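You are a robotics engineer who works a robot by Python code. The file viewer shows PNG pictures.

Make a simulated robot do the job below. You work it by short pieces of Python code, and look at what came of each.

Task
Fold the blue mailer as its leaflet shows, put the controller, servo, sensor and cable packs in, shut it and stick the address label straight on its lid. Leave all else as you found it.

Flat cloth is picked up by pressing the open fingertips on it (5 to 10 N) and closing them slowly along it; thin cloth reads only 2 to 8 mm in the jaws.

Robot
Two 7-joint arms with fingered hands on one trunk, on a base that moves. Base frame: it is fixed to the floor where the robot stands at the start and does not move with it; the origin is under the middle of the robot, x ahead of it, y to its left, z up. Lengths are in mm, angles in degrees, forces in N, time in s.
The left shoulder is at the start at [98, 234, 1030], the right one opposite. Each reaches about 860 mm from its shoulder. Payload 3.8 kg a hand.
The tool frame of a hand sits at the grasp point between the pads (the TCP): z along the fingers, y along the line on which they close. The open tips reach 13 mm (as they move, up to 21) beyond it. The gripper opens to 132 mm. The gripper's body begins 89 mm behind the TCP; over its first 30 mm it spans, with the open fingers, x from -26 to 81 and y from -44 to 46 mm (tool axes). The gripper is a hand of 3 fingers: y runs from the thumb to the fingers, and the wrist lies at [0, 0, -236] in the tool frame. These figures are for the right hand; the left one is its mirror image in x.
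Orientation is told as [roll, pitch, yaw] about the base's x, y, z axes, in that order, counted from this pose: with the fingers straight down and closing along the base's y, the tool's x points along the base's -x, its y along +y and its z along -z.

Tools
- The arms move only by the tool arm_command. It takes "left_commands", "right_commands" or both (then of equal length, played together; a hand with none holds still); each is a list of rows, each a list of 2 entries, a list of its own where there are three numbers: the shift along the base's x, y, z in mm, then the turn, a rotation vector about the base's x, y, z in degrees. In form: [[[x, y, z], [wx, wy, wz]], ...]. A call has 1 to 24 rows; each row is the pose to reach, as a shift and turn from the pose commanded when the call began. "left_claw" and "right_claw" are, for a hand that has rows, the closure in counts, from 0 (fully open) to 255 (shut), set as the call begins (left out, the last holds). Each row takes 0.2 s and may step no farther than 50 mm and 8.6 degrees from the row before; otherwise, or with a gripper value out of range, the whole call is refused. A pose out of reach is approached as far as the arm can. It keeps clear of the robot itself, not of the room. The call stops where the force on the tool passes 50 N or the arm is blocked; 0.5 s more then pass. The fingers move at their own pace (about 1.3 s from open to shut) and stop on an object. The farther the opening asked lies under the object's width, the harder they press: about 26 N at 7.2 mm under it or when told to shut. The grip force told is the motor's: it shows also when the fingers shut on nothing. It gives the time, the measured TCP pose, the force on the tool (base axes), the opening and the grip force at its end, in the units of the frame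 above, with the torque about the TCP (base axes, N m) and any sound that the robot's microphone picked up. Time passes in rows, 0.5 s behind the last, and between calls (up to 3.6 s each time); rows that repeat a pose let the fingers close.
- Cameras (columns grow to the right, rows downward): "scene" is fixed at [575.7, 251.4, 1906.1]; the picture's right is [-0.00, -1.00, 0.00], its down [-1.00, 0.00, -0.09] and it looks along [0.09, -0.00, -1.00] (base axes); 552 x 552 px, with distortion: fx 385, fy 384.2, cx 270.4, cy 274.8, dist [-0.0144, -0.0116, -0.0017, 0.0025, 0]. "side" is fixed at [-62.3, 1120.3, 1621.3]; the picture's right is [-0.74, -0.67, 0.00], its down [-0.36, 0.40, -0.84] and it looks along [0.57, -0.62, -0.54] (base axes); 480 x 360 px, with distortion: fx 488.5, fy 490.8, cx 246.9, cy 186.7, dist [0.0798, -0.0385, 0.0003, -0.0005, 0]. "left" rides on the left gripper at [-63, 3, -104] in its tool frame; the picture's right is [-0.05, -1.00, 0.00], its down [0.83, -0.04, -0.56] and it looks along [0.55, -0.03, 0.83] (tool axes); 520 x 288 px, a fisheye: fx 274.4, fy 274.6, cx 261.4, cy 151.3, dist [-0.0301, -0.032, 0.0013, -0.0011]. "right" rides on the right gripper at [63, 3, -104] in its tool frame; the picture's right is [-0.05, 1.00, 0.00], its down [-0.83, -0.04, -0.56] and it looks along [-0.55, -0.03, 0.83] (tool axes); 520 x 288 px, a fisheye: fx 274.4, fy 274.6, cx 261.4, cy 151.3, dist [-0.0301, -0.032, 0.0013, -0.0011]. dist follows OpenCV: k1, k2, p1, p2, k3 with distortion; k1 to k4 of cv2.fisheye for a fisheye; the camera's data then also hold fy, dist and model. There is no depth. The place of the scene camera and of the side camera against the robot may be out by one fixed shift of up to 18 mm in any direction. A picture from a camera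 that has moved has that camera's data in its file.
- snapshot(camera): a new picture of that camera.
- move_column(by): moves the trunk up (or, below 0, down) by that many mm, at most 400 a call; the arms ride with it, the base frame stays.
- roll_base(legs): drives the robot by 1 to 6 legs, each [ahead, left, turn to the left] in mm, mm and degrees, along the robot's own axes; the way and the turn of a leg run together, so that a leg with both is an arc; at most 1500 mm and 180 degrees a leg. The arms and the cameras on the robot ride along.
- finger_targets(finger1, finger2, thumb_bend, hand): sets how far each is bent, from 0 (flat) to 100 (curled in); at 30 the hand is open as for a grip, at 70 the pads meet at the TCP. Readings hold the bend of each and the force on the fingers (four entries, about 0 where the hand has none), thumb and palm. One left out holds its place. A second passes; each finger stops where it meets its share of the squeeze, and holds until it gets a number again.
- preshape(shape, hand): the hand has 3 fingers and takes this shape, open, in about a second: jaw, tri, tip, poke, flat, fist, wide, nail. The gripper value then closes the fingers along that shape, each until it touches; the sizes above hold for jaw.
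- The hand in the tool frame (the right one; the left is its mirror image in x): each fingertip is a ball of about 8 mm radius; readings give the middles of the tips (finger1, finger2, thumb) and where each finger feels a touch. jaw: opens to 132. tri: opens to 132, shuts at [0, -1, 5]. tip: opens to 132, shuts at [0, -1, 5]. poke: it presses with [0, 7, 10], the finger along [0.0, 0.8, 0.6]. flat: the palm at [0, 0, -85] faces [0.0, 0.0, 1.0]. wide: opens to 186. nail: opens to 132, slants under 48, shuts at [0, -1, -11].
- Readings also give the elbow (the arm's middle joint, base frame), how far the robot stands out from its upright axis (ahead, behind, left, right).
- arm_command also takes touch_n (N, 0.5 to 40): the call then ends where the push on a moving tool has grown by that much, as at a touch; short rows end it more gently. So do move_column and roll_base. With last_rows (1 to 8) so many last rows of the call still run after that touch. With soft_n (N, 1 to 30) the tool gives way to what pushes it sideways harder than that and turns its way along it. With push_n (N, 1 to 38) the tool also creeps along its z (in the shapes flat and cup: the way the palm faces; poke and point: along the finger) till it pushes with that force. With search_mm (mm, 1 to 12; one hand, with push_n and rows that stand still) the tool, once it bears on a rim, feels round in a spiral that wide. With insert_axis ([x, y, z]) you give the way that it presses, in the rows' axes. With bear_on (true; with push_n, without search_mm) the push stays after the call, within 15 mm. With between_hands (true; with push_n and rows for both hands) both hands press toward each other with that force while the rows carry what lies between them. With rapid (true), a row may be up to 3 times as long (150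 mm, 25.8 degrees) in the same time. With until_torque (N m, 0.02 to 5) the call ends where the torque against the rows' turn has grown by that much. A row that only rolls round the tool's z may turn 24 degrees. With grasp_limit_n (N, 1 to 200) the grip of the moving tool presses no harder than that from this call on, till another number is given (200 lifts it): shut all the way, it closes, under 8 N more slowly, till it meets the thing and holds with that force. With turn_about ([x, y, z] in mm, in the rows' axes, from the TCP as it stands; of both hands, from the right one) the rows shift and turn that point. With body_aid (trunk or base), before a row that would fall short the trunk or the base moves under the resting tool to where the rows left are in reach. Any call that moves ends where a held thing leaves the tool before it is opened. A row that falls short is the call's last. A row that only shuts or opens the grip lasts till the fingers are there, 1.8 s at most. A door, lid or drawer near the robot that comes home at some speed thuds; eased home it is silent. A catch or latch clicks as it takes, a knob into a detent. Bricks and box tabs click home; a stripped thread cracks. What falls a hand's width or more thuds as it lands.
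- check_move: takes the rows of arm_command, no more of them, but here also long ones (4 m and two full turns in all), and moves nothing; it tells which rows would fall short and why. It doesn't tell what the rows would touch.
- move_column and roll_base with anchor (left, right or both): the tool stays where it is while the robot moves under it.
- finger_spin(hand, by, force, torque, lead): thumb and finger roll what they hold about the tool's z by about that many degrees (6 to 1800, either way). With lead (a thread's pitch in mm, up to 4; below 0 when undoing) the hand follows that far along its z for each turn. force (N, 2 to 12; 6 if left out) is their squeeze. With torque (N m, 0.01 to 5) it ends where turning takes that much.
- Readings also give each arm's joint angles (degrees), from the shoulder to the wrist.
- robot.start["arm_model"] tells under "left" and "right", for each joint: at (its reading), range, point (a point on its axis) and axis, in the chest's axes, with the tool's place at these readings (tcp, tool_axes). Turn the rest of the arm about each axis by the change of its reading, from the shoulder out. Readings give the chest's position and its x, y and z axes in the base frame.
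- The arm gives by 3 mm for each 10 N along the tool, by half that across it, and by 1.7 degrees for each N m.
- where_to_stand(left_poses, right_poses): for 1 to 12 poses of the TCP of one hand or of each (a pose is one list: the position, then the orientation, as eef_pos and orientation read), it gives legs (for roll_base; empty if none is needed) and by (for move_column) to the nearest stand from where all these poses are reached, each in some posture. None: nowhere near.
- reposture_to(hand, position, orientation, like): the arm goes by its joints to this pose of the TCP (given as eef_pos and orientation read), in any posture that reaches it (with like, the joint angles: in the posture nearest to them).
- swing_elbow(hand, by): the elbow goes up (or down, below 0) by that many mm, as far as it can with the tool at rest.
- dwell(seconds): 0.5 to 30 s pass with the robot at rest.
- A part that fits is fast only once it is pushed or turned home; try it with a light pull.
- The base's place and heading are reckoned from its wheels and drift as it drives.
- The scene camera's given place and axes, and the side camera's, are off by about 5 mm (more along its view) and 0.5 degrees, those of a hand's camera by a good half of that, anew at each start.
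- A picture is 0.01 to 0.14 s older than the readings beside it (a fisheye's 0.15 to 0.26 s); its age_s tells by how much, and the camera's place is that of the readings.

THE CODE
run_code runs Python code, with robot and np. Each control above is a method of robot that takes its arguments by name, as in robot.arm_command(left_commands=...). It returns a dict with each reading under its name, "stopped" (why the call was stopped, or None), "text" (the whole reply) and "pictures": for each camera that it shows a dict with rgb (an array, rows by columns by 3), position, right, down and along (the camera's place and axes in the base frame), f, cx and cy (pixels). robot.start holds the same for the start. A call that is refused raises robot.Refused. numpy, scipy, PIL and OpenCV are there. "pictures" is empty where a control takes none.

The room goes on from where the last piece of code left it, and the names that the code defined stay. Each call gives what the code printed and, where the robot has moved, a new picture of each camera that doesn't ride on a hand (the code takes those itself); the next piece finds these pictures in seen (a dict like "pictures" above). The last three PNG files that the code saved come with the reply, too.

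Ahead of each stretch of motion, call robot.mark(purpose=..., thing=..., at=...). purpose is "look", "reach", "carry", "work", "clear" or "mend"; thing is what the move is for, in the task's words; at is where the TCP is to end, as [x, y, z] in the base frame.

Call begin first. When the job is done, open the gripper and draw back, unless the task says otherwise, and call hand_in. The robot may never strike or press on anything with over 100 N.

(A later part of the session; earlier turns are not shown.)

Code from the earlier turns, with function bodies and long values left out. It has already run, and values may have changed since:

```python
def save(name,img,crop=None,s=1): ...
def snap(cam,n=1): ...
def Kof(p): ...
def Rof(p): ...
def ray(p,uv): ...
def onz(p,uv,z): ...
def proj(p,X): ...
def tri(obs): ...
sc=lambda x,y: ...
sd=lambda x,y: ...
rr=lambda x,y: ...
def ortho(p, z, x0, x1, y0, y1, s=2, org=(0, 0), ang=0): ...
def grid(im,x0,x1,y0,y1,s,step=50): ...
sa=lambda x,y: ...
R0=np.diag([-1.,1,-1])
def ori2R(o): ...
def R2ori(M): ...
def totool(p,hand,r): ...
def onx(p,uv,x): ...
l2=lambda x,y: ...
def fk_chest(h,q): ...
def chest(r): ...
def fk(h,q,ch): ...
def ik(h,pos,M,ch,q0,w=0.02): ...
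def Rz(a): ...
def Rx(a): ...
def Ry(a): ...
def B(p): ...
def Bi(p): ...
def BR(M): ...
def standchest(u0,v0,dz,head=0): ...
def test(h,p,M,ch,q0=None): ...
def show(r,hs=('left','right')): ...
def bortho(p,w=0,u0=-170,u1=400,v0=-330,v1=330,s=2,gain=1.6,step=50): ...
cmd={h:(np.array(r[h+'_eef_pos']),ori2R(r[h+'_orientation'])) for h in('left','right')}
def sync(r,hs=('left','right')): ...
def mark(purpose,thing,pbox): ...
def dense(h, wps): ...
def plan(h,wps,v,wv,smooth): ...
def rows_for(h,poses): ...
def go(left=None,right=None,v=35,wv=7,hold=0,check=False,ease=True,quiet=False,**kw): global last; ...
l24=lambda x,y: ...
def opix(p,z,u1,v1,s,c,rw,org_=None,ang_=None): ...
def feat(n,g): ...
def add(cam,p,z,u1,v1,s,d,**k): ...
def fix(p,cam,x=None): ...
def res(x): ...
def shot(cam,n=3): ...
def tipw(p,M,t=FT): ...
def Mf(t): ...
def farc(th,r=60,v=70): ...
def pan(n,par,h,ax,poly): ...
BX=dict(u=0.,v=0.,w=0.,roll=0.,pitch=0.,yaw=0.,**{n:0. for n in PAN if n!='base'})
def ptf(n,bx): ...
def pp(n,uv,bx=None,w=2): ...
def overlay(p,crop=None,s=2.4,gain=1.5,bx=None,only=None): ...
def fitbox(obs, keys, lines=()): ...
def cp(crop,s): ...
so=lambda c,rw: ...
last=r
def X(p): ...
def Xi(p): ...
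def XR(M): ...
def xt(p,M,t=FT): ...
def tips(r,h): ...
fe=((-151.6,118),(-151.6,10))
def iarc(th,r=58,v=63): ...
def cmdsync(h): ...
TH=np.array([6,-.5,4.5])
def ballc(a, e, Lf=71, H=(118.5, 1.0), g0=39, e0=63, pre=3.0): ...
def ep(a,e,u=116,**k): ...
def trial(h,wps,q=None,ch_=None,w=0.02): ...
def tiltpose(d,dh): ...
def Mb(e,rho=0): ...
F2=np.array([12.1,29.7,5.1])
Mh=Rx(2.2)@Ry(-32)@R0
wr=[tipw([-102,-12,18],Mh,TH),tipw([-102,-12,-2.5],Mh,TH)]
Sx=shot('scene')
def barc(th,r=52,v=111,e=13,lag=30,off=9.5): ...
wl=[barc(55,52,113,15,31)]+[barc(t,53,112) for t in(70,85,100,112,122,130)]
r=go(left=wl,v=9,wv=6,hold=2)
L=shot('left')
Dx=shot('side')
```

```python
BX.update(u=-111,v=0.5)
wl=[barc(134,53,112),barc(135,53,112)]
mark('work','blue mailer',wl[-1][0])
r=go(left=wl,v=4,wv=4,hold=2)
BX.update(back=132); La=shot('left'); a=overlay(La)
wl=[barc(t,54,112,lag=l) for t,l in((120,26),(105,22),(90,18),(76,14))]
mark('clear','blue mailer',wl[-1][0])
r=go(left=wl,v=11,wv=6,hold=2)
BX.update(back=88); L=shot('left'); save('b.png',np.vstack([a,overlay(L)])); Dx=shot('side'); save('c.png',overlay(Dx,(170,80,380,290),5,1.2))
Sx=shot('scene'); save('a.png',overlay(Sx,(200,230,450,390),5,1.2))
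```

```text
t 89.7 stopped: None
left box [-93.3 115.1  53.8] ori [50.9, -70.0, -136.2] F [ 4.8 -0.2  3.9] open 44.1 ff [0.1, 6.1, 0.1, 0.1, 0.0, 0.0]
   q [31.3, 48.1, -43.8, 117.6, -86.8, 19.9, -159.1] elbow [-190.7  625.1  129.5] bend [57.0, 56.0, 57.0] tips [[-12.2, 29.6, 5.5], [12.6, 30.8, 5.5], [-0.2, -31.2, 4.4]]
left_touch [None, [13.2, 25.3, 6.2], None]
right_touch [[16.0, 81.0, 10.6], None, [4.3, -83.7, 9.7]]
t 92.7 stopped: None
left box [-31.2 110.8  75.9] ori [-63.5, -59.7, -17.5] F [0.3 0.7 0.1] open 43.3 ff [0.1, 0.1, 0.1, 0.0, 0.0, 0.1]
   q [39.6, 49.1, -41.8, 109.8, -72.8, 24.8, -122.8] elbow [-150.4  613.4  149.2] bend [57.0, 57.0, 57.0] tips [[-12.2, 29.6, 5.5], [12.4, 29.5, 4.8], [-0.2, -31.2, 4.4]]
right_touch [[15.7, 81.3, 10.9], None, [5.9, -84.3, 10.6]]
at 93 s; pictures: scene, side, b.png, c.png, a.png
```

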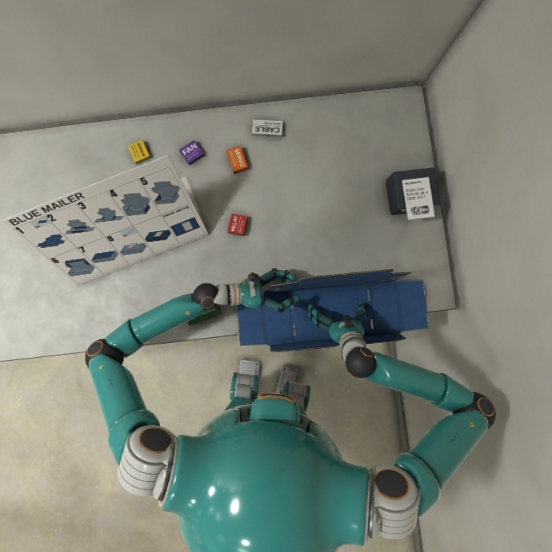

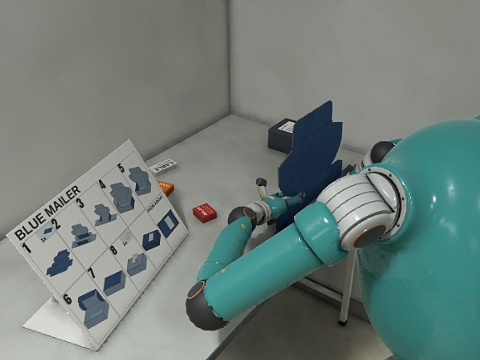

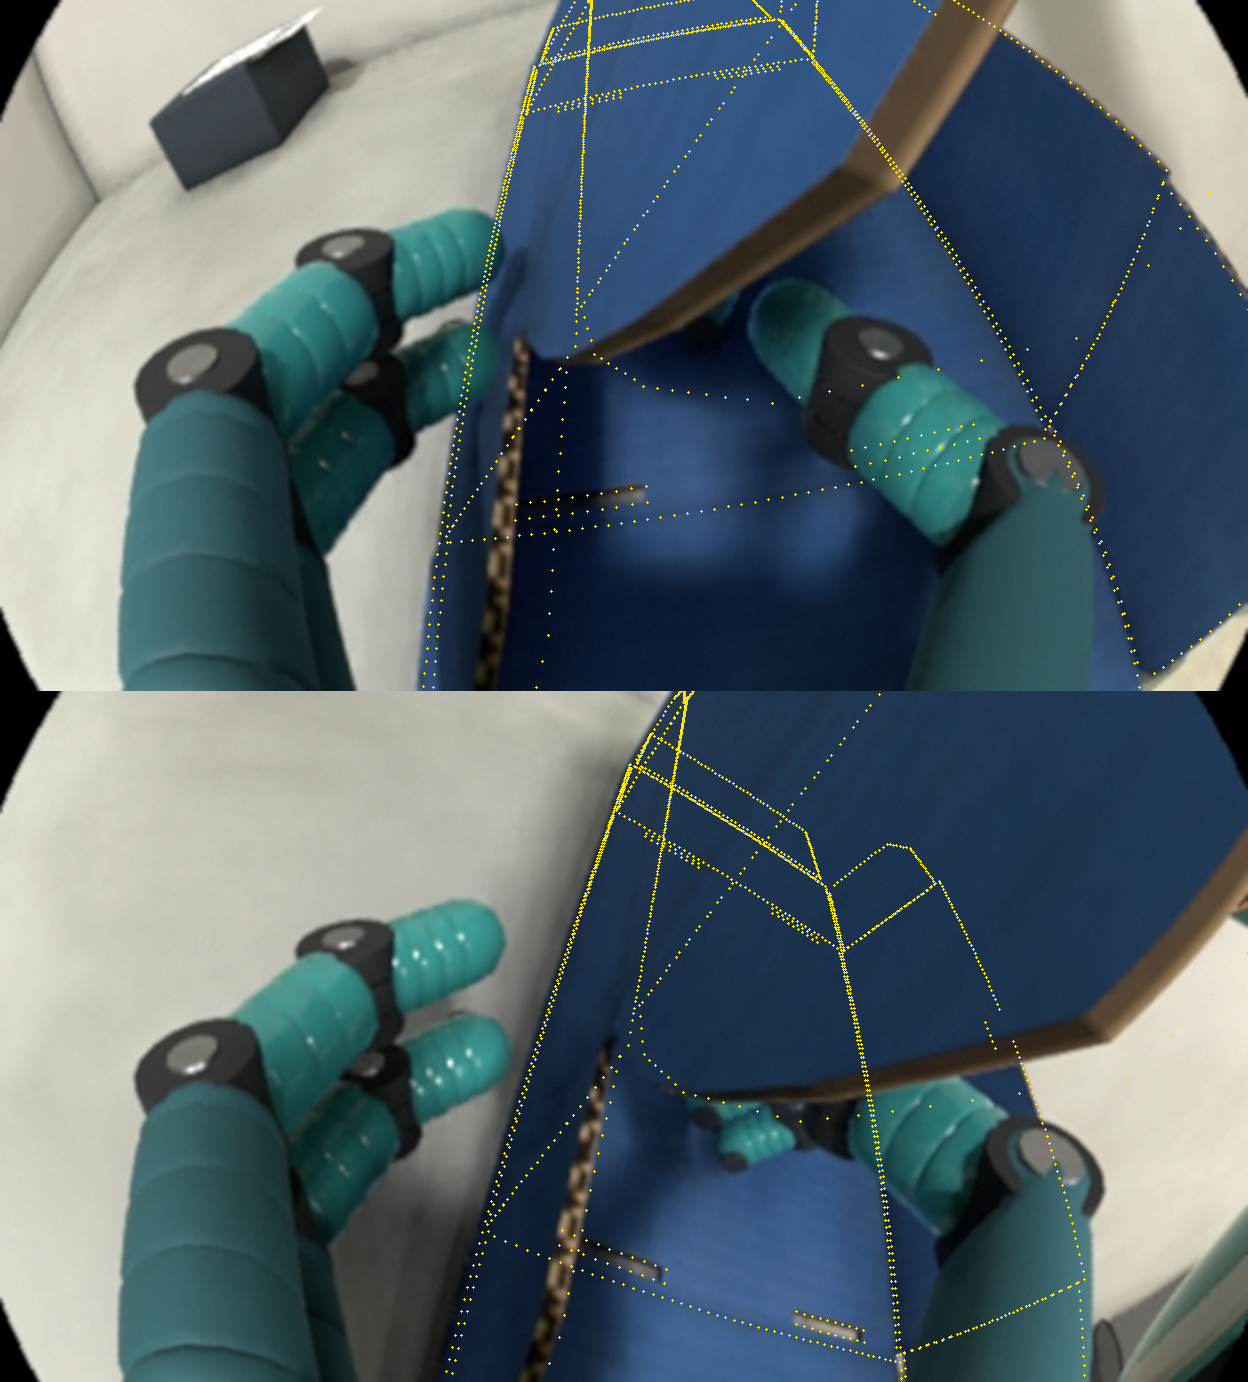

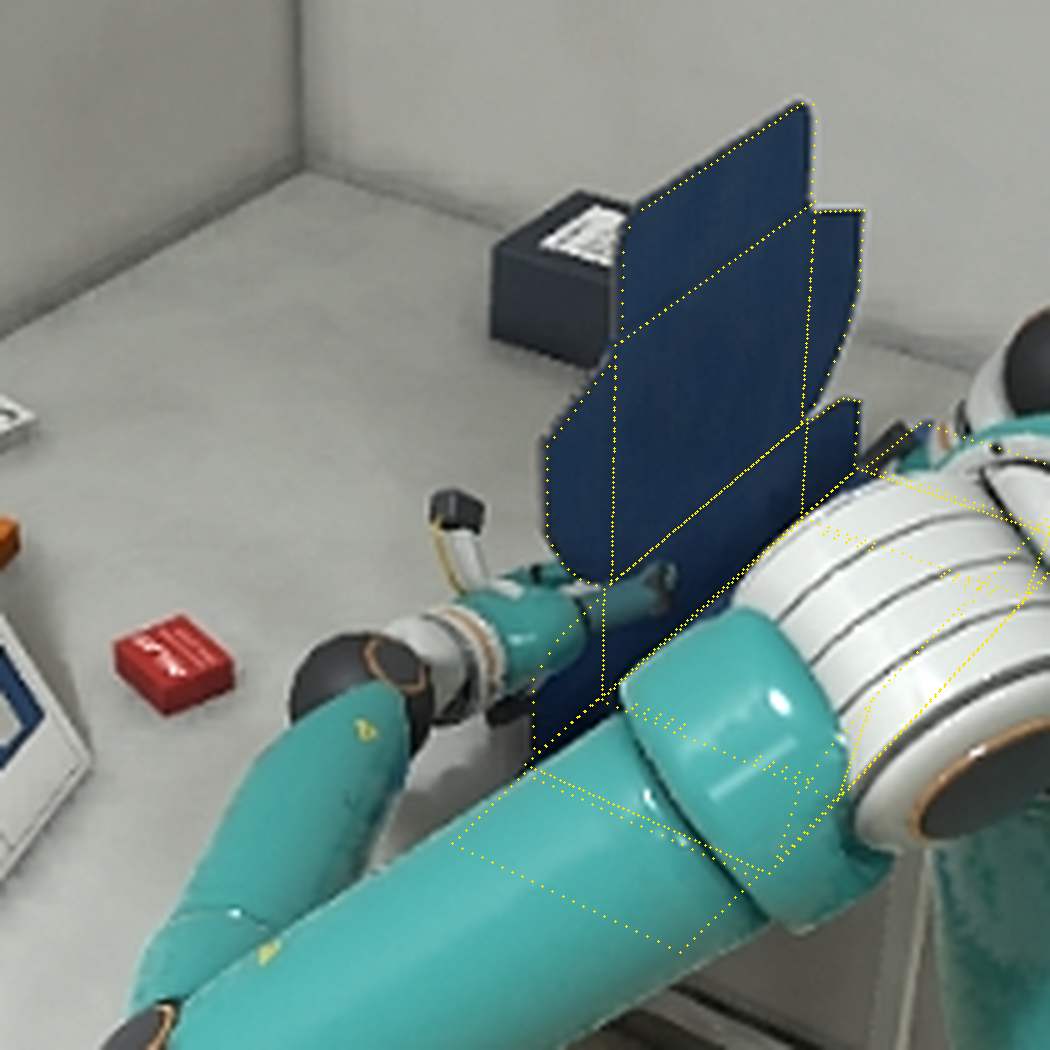

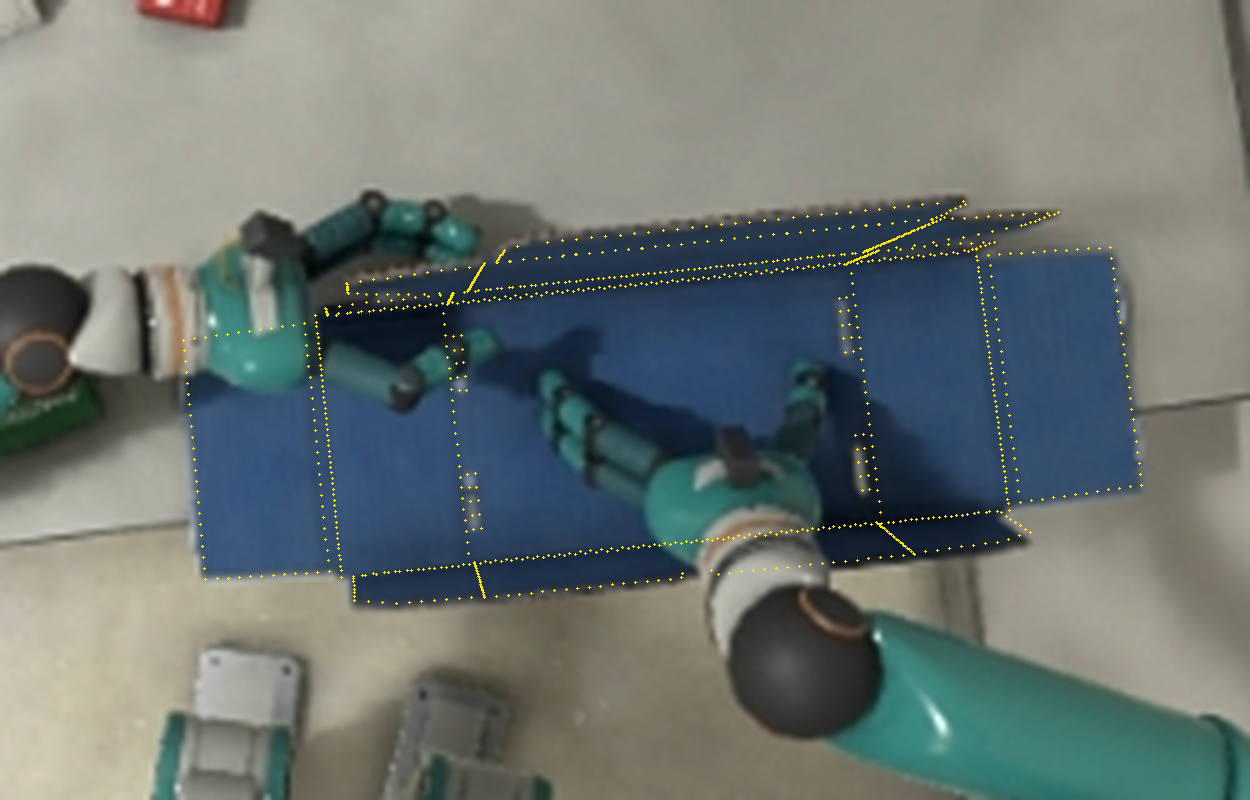

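```python
BX.update(u=-111.5,v=0.3,yaw=-0.6,back=87.5,front=79)
cmdsync('right')
TJ=np.array([-.2,-31.2,4.4])
def tarc(th,r=56,v=108,e=15,rho=90,off=9.5):
    a=np.radians(th); c=[-77-r*np.cos(a)-off*np.sin(a),v,.5+r*np.sin(a)-off*np.cos(a)]
    return xt(c,Mb(e,rho),TJ)
def bp(p,M): return (X(p),XR(M))
wl=[bp([80,170,80],Mb(14,68)),bp([70,212,80],Mb(15,76)),bp([-20,215,70],Mb(15,86)),tarc(68,56,215),tarc(68,56,160),tarc(68)]
wr=[bp([14,-14,45],Mh),bp([14,-40,55],Ry(-16)@R0),bp([12,-62,35],R0),bp([12,-62,18],R0)]
go(left=wl,right=wr,check=True); trial('right',wr); trial('left',wl)
```

```text
right commanded [-99.  -10.9   1.4] measured [-98.5 -10.   17.3]
every row is in reach
left fingertips at the last pose, as now bent (base frame): [[503.0, 182.0, 840.0], [503.0, 188.0, 817.0], [442.0, 180.0, 828.0]]
right fingertips at the last pose, as now bent (base frame): [[558.0, 95.0, 793.0], [582.0, 97.0, 793.0], [585.0, -54.0, 794.0]]
right [-98. -14.  45.] [  53.   58.  -51.  139. -146.   84.  157.] 0.0 wrist [-223.  -20.  245.] elbow [-364. -282.  213.]
right [-98. -40.  55.] [  61.   58.  -47.  129. -123.   92.  149.] 0.0 wrist [-163.  -39.  282.] elbow [-334. -281.  240.]
right [-100.  -62.   35.] [  64.   55.  -48.  115. -110.   98.  140.] 0.0 wrist [-100.  -62.  271.] elbow [-313. -270.  241.]
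right [-100.  -62.   18.] [  63.   55.  -49.  114. -112.   96.  140.] 0.0 wrist [-100.  -62.  254.] elbow [-316. -268.  234.]
left [-30. 169.  80.] [  31.   54.  -33.  113.  -67.   31. -134.] 0.0 wrist [-27. 399. 137.] elbow [-184.  652.  158.]
left [-39. 212.  80.] [  23.   57.  -25.  116.  -64.   35. -146.] 0.0 wrist [-37. 440. 141.] elbow [-214.  680.  165.]
left [-129.  215.   70.] [  11.   59.  -27.  130.  -74.   27. -152.] 0.0 wrist [-127.  444.  131.] elbow [-265.  706.  169.]
left [-185.  220.   50.] [   3.   58.  -31.  134.  -80.   23. -160.] 0.0 wrist [-182.  449.  111.] elbow [-305.  716.  166.]
left [-185.  165.   50.] [   8.   45.  -33.  133. -104.   30. -139.] 0.0 wrist [-183.  394.  111.] elbow [-307.  666.  111.]
left [-186.  113.   50.] [  12.   34.  -35.  130. -117.   36. -131.] 0.0 wrist [-184.  342.  111.] elbow [-308.  611.   72.]
at 93 s; pictures: scene, side
```

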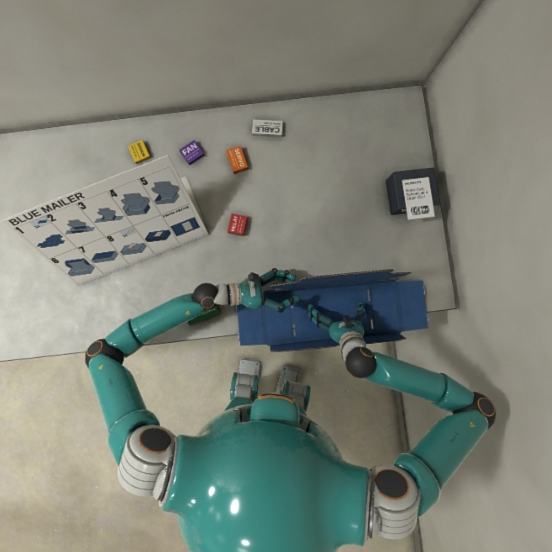

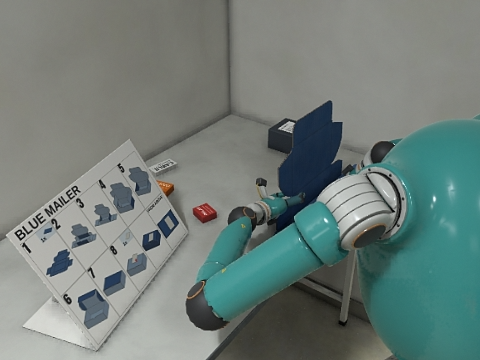

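```python
mark('reach','blue mailer',wl[-1][0])
r=go(left=wl,right=wr,v=26,wv=6,right_claw=0)
r=robot.arm_command(right_commands=[[[0,0,0],[0,0,0]]]*6,push_n=18,bear_on=True); sync(r,['right']); last=r; show(r,['right'])
L=shot('left'); R=shot('right'); save('b.png',np.vstack([overlay(L),overlay(R)]))
Sx=shot('scene'); save('a.png',overlay(Sx,(200,230,450,390),5,1.2))
```

```text
t 96.3 stopped: None
left box [-183.6  113.3   48.8] ori [0.3, -74.9, -84.5] F [-0.3 -0.1  0.1] open 43.7 ff [0.0, 0.0, 0.0, 0.0, 0.0, 0.1]
   q [16.4, 39.2, -40.3, 130.1, -119.7, 30.1, -124.4] elbow [-275.   624.9   87.5] bend [57.0, 57.0, 57.0] tips [[-12.2, 29.6, 5.5], [12.4, 29.5, 4.8], [-0.2, -31.2, 4.4]]
right box [-99.5 -62.5  18.3] ori [-0.1, -0.1, 5.7] F [ 1.  -0.5 -0.7] open 131.6 ff [0.0, 0.0, 0.0, 0.0, 0.0, 0.0]
   q [63.6, 55.5, -50.1, 113.8, -111.0, 95.2, 140.0] elbow [-314.6 -270.7  237.5] bend [30.0, 30.0, 30.0] tips [[11.7, 73.7, 4.7], [-12.2, 73.9, 5.0], [-0.2, -75.2, 3.8]]
t 98.0 stopped: None
right box [-98.8 -62.2  13.5] ori [0.3, -0.3, 5.7] F [-1.6 -2.1 19.5] open 131.8 ff [7.2, 3.6, 0.0, 0.1, 7.2, 0.0]
   q [63.0, 55.3, -50.1, 113.3, -111.6, 94.4, 139.4] elbow [-317.  -270.2  236.3] bend [29.0, 30.0, 30.0] tips [[12.0, 74.7, 5.5], [-12.2, 73.9, 5.0], [0.6, -75.6, 4.2]]
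right_touch [[11.3, 76.4, 11.1], [-11.7, 74.0, 11.2], [0.0, -75.7, 8.8]]
at 98 s; pictures: scene, side, b.png, a.png
```

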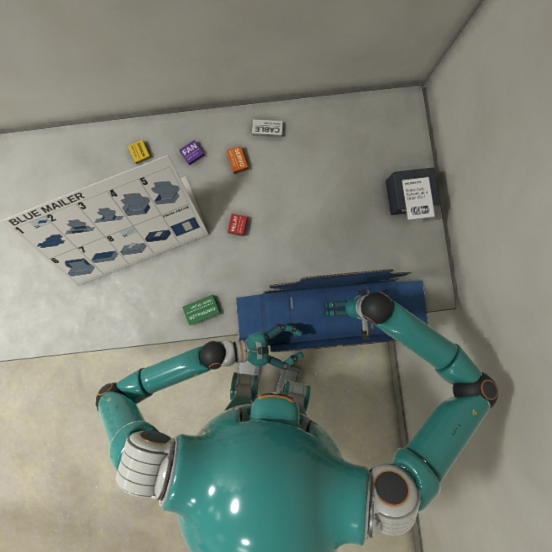

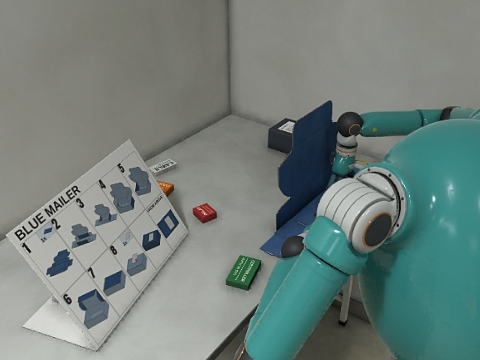

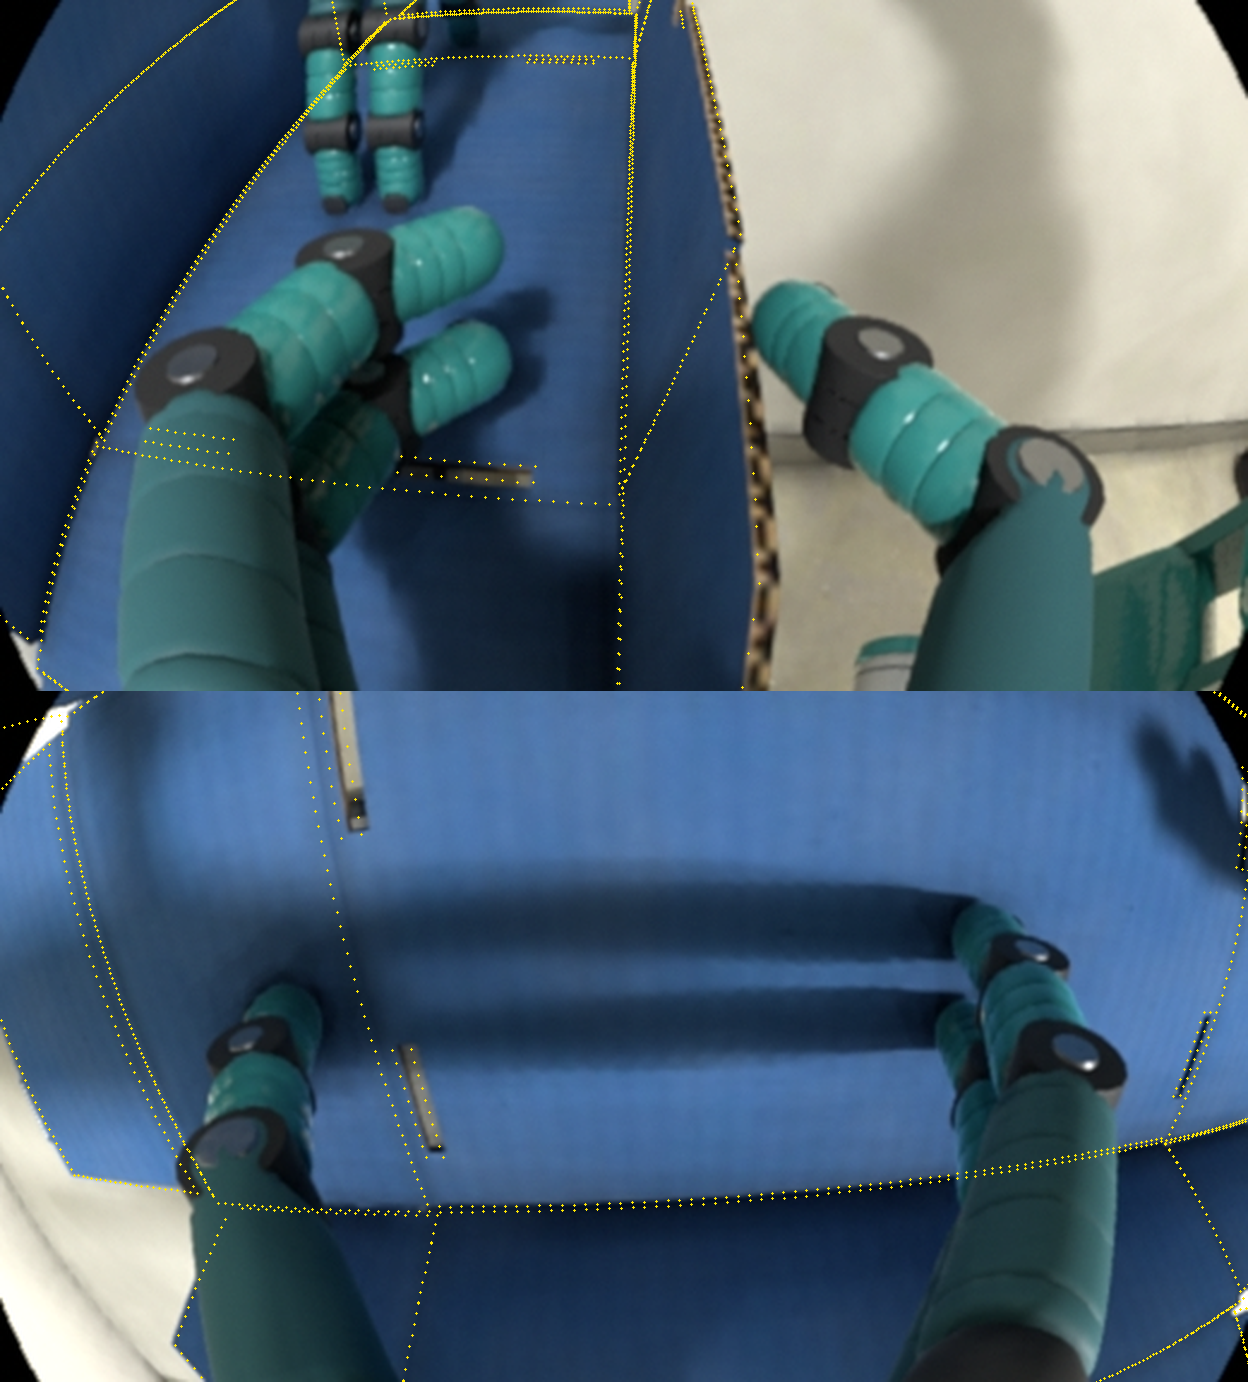

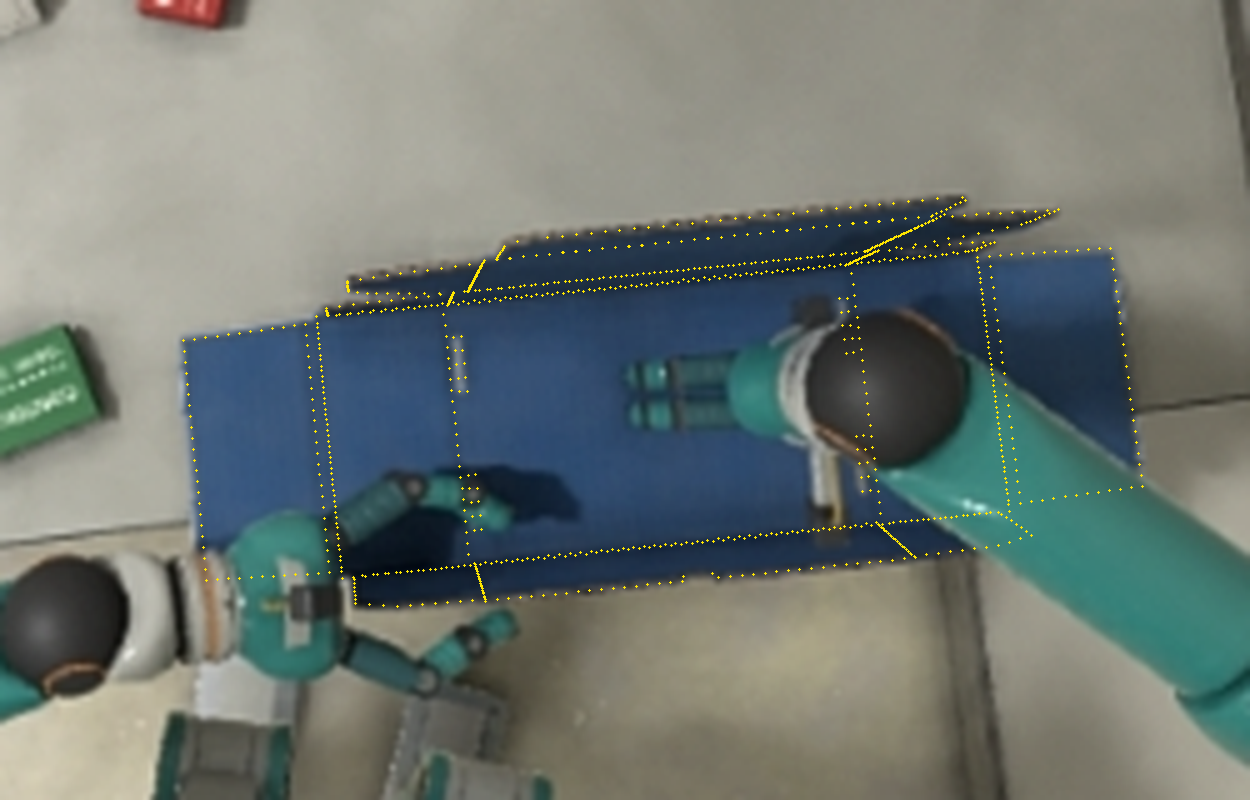

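```python
BX.update(v=1.8)
wl=[tarc(t) for t in(80,95,110,122,131,135)]
mark('mend','blue mailer',wl[-1][0])
r=go(left=wl,v=11,wv=6,hold=2)
BX['front']=132; La=shot('left'); a=overlay(La)
wl=[tarc(t) for t in(118,100,76)]
mark('clear','blue mailer',wl[-1][0])
r=go(left=wl,v=15,wv=6,hold=1)
BX['front']=89; L=shot('left'); save('b.png',np.vstack([a,overlay(L)]))
```

```text
t 100.4 stopped: None
left box [-125.3  114.6   46.8] ori [-0.4, -74.9, -84.1] F [-5.3  0.8  0.1] open 44.5 ff [0.0, 0.1, 0.0, 0.0, 4.8, 0.0]
   q [25.1, 43.5, -39.8, 122.0, -103.1, 26.9, -132.5] elbow [-224.3  622.8  108.8] bend [57.0, 57.0, 56.0] tips [[-12.2, 29.6, 5.5], [12.4, 29.5, 4.8], [0.3, -32.6, 3.5]]
left_touch [None, None, [3.5, -26.2, 5.0]]
right_touch [[11.9, 73.9, 11.8], [-10.8, 76.1, 10.7], [-0.5, -75.3, 10.5]]
t 102.5 stopped: None
left box [-178.2  113.2   52.7] ori [0.4, -74.8, -84.7] F [ 0.2 -0.  -0.8] open 43.2 ff [0.1, 0.1, 0.0, 0.0, 0.0, 0.0]
   q [17.6, 40.1, -40.1, 130.0, -118.8, 29.8, -123.8] elbow [-268.6  625.9   92. ] bend [57.0, 57.0, 57.0] tips [[-12.2, 29.6, 5.5], [12.4, 29.5, 4.8], [-0.1, -31.0, 3.7]]
right_touch [[11.9, 75.7, 10.4], [-10.1, 74.0, 11.7], [1.2, -77.1, 11.9]]
at 103 s; pictures: scene, side, b.png
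```

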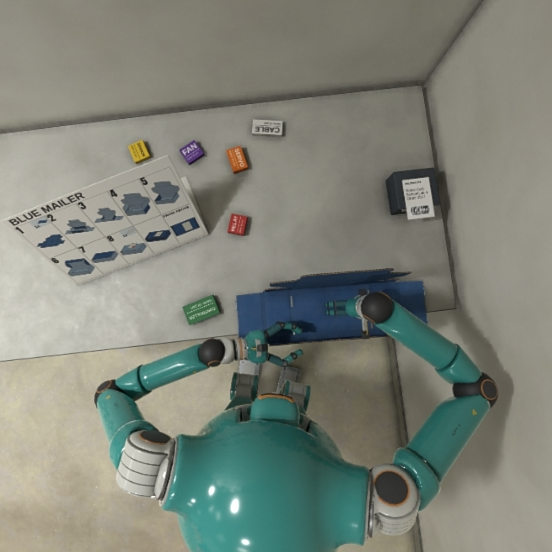

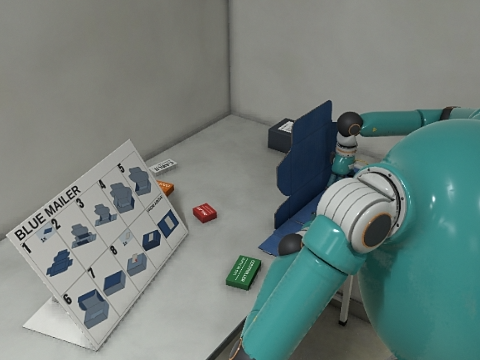

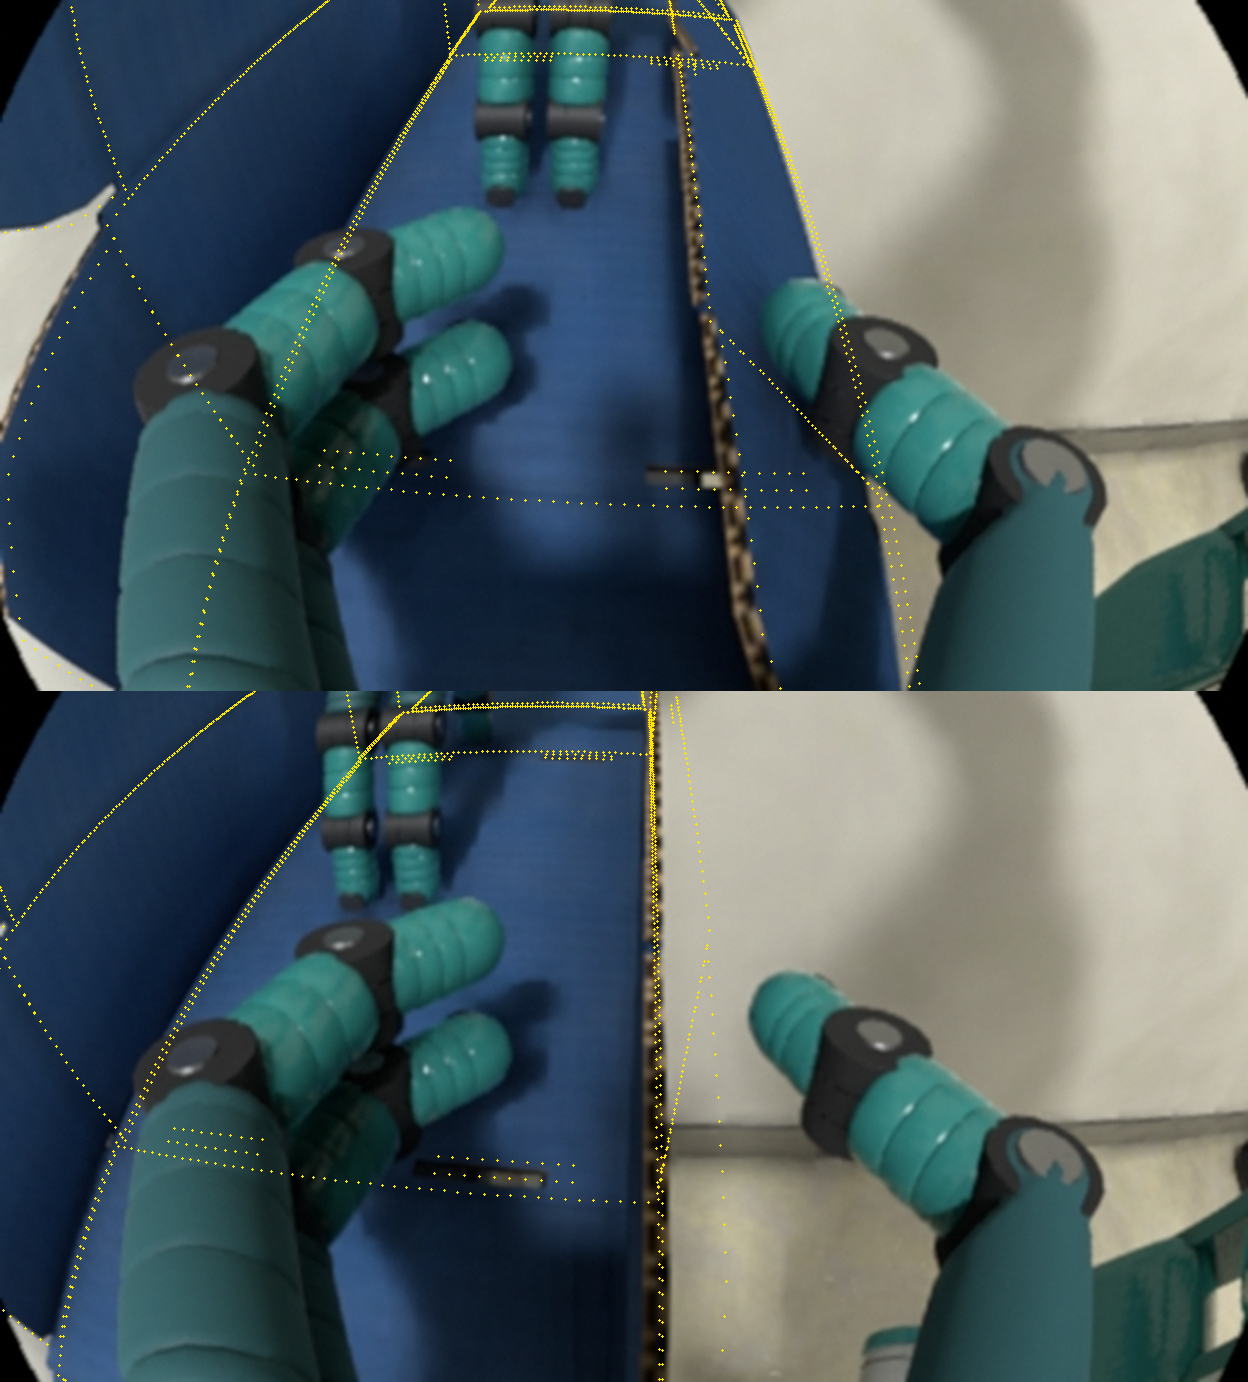

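```python
R=shot('right'); Sx=shot('scene',5)
save('b.png',overlay(R)); save('a.png',overlay(Sx,(220,250,440,370),6,1.3))
```

```text
at 103 s; pictures: b.png, a.png
```

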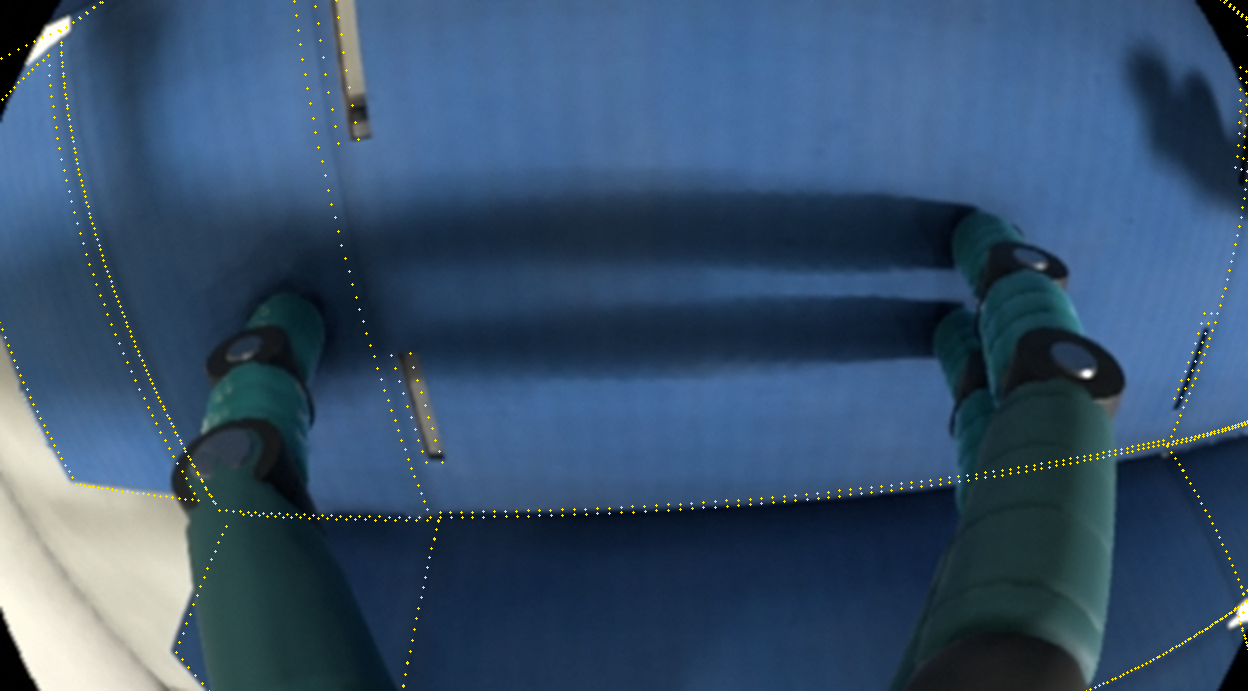

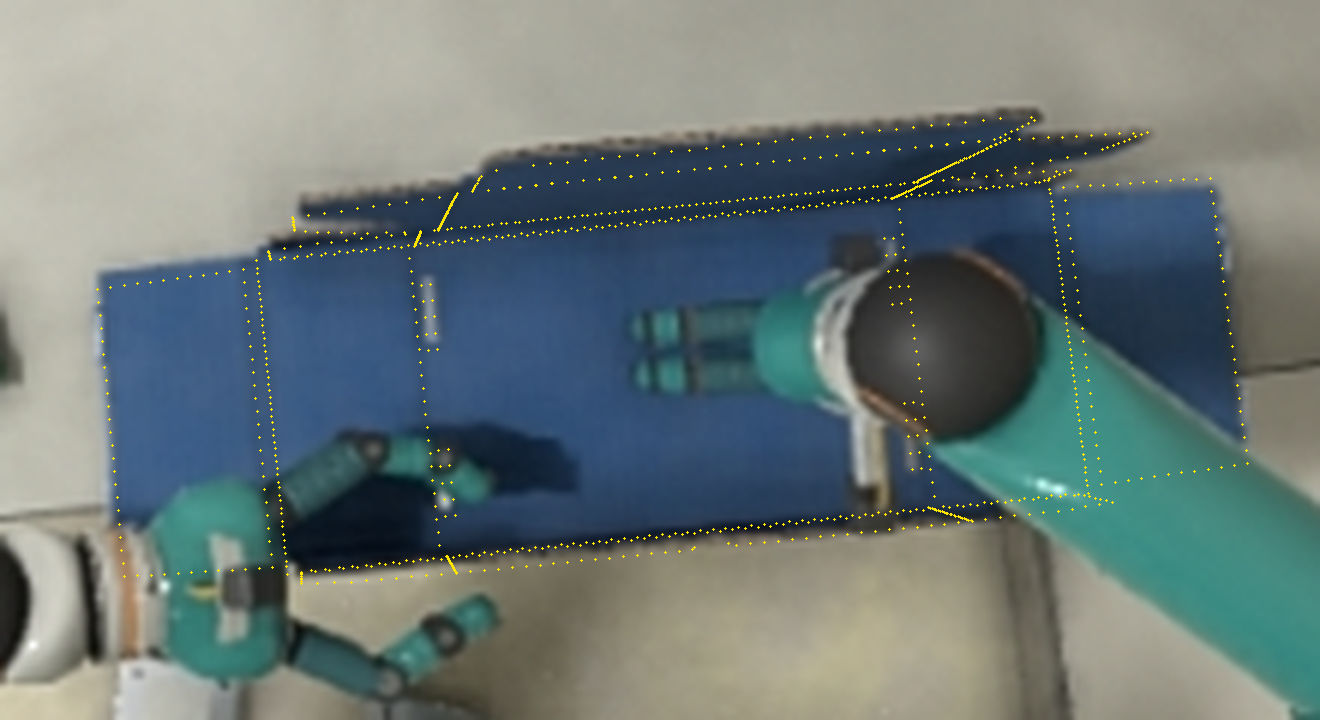

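```python
c6=cp((220,250),6)
def l24b(x,y): return l24(x,y-691)
fitbox([(R,'base',(-24.5,-114.3),l24(361,138)),(R,'base',(24.5,-114.3),l24(406,353)),(R,'base',(56.7,-114.3),l24(435,459)),(R,'base',(56.7,114.3),l24(1176,408)),
 (L,'base',(-24.5,114.3),l24b(413,1167)),(L,'base',(-56.7,114.3),l24b(545,1181)),(Sx,'inL',(70.4,275.2),c6(97,274)),(Sx,'inR',(70.4,-275.2),c6(1217,184))],['u','v','yaw','front'],
 [(L,'front',*fe,l24b(645,1000)),(L,'front',*fe,l24b(644,800))])
Me=Rz(3.5)@Mb(25,90)
print(Me@np.array([-12,41,5]),Me@np.array([0,-41,5]))
wl=[tarc(76,56,170),tarc(76,50,212,e=18),bp([-30,235,45],Mb(22,90)),bp([0,235,42],Me)]
go(left=wl,check=True)
mark('reach','blue mailer',wl[-1][0])
r=go(left=wl,v=25,wv=6,quiet=True)
r=robot.preshape(shape='wide',hand='left'); last=r; show(r,['left']); print(tips(r,'left'))
L=shot('left'); save('b.png',overlay(L))
```

```text
{'u': -109.0, 'v': 3.5, 'yaw': -1.9, 'front': 91.8} res [-1.   0.3 -0.5  0.   0.1  0.9 -1.   0.8  0.1  1.7  1.6  1.1 -0.3 -0.5 -1.1  0.3  0.7 -2.5]
[41.5 -7.1  8.8] [-40.6  -7.   -2.1]
every row is in reach
left fingertips at the last pose, as now bent (base frame): [[574.0, 315.0, 830.0], [573.0, 325.0, 809.0], [513.0, 313.0, 820.0]]
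t 105.7 stopped: None
left box [-101.   239.3   42.9] ori [0.0, -64.9, -82.2] F [0.  0.1 0.7] open 155.6 ff [0.0, 0.0, 0.1, 0.1, 0.1, 0.0]
   q [18.5, 68.7, -34.2, 128.7, -82.9, 22.7, -142.0] elbow [-224.2  717.4  216.5] bend [5.0, 4.0, 30.0] tips [[-11.8, 98.7, -10.5], [11.7, 100.0, -11.3], [-0.6, -100.6, -13.2]]
right_touch [[11.7, 76.4, 10.7], [-11.5, 74.2, 11.1], [1.0, -76.9, 10.0]]
[[  98.2  246.2   58. ]
 [  98.9  257.    37.1]
 [-101.1  241.7   49. ]]
at 106 s; pictures: scene, side, b.png
```

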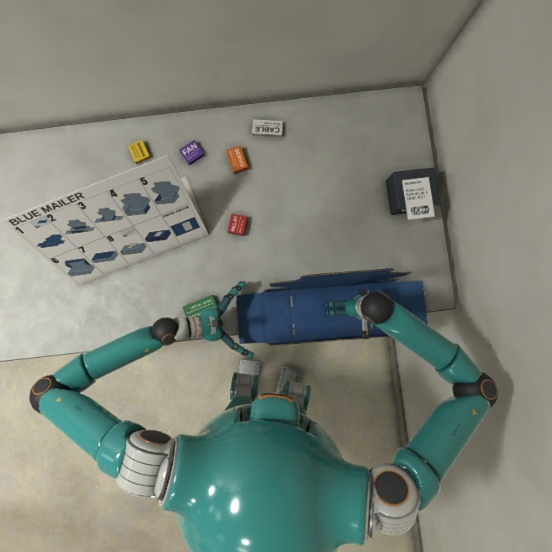

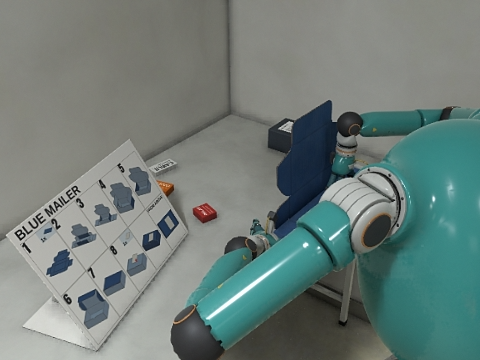

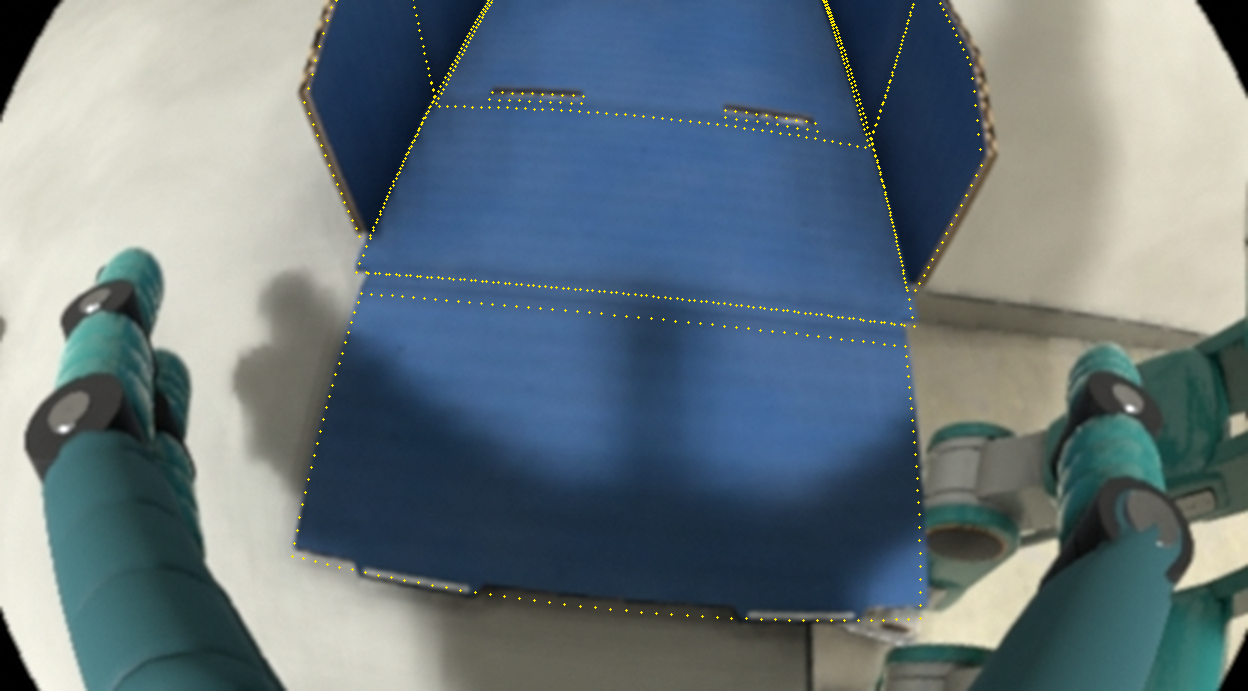

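```python
BX['v']=1.2
mark('work','blue mailer',bp([0,103,32],Me)[0])
r=go(left=[bp([0.5,200,36],Me),bp([0.5,166,33],Me)],v=22,quiet=True)
r=go(left=[bp([0.5,164,33],Me)],v=.5,ease=False,left_claw=165,hold=1); print(tips(r,'left'))
BX.update(feL=50,beL=50); L=shot('left'); save('b.png',overlay(L))
```

```text
t 109.0 stopped: None
left box [-102.1  166.    32.6] ori [0.1, -64.9, -82.3] F [0.6 1.9 0.8] open 157.3 ff [0.1, 0.7, 0.0, 0.1, 0.9, 0.0]
   q [27.6, 55.6, -40.9, 126.0, -109.4, 27.6, -118.6] elbow [-201.8  662.1  155.7] bend [21.0, 27.0, 6.0] tips [[-11.6, 84.2, -1.3], [11.9, 77.8, 2.8], [0.0, -87.7, -4.8]]
left_touch [None, [9.7, 66.4, -18.1], [-1.9, -68.9, -31.8]]
right_touch [[13.1, 77.0, 10.5], [-10.6, 75.2, 11.1], [0.0, -75.3, 11.1]]
[[ 85.6 166.1  43.7]
 [ 78.9 172.   20.7]
 [-86.5 164.1  34.6]]
at 109 s; pictures: scene, side, b.png
```

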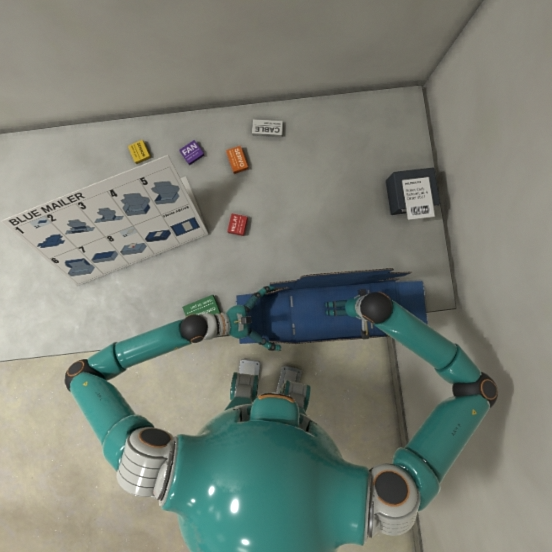

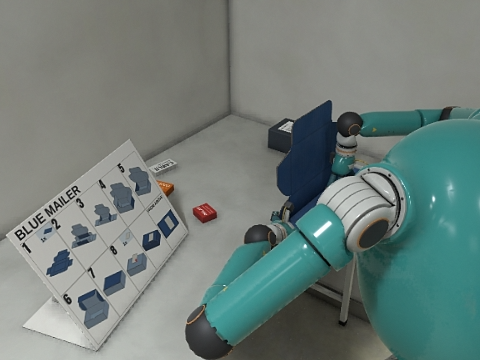

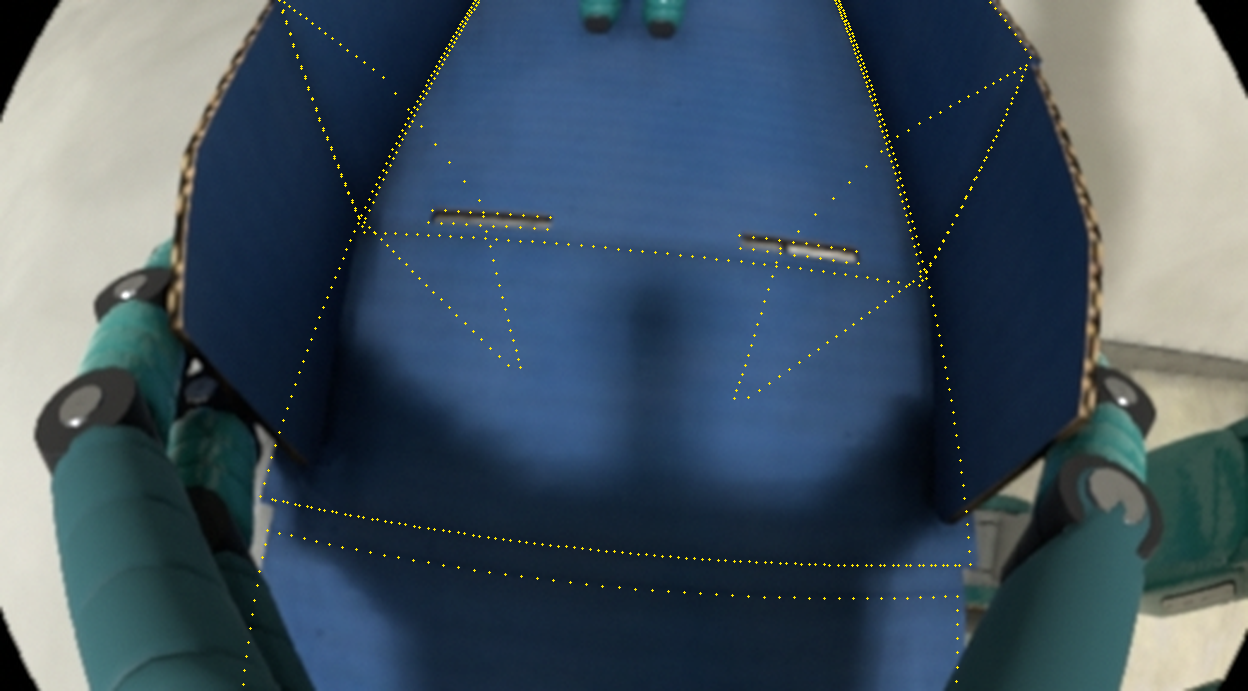

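```python
r=robot.dwell(seconds=0.8); last=r; show(r,['left']); print(r['left_finger_force'],tips(r,'left'))
L=shot('left'); save('b.png',overlay(L))
```

```text
t 109.8 stopped: None
left box [-102.2  165.9   32.7] ori [0.1, -65.0, -82.3] F [0.7 1.7 0.9] open 157.0 ff [0.1, 0.6, 0.0, 0.1, 0.8, 0.0]
   q [27.6, 55.6, -40.9, 126.0, -109.5, 27.6, -118.6] elbow [-201.8  662.1  155.7] bend [22.0, 28.0, 5.0] tips [[-12.5, 82.2, -0.5], [12.4, 76.7, 2.8], [0.6, -85.5, -4.6]]
left_touch [None, [9.5, 64.6, -17.0], [-2.1, -67.2, -32.0]]
right_touch [[12.2, 76.8, 11.0], [-10.1, 75.3, 11.4], [1.0, -74.7, 10.7]]
5.3 [[ 83.6 164.8  44.3]
 [ 77.7 172.   20.3]
 [-84.4 164.2  34. ]]
at 110 s; pictures: scene, side, b.png
```

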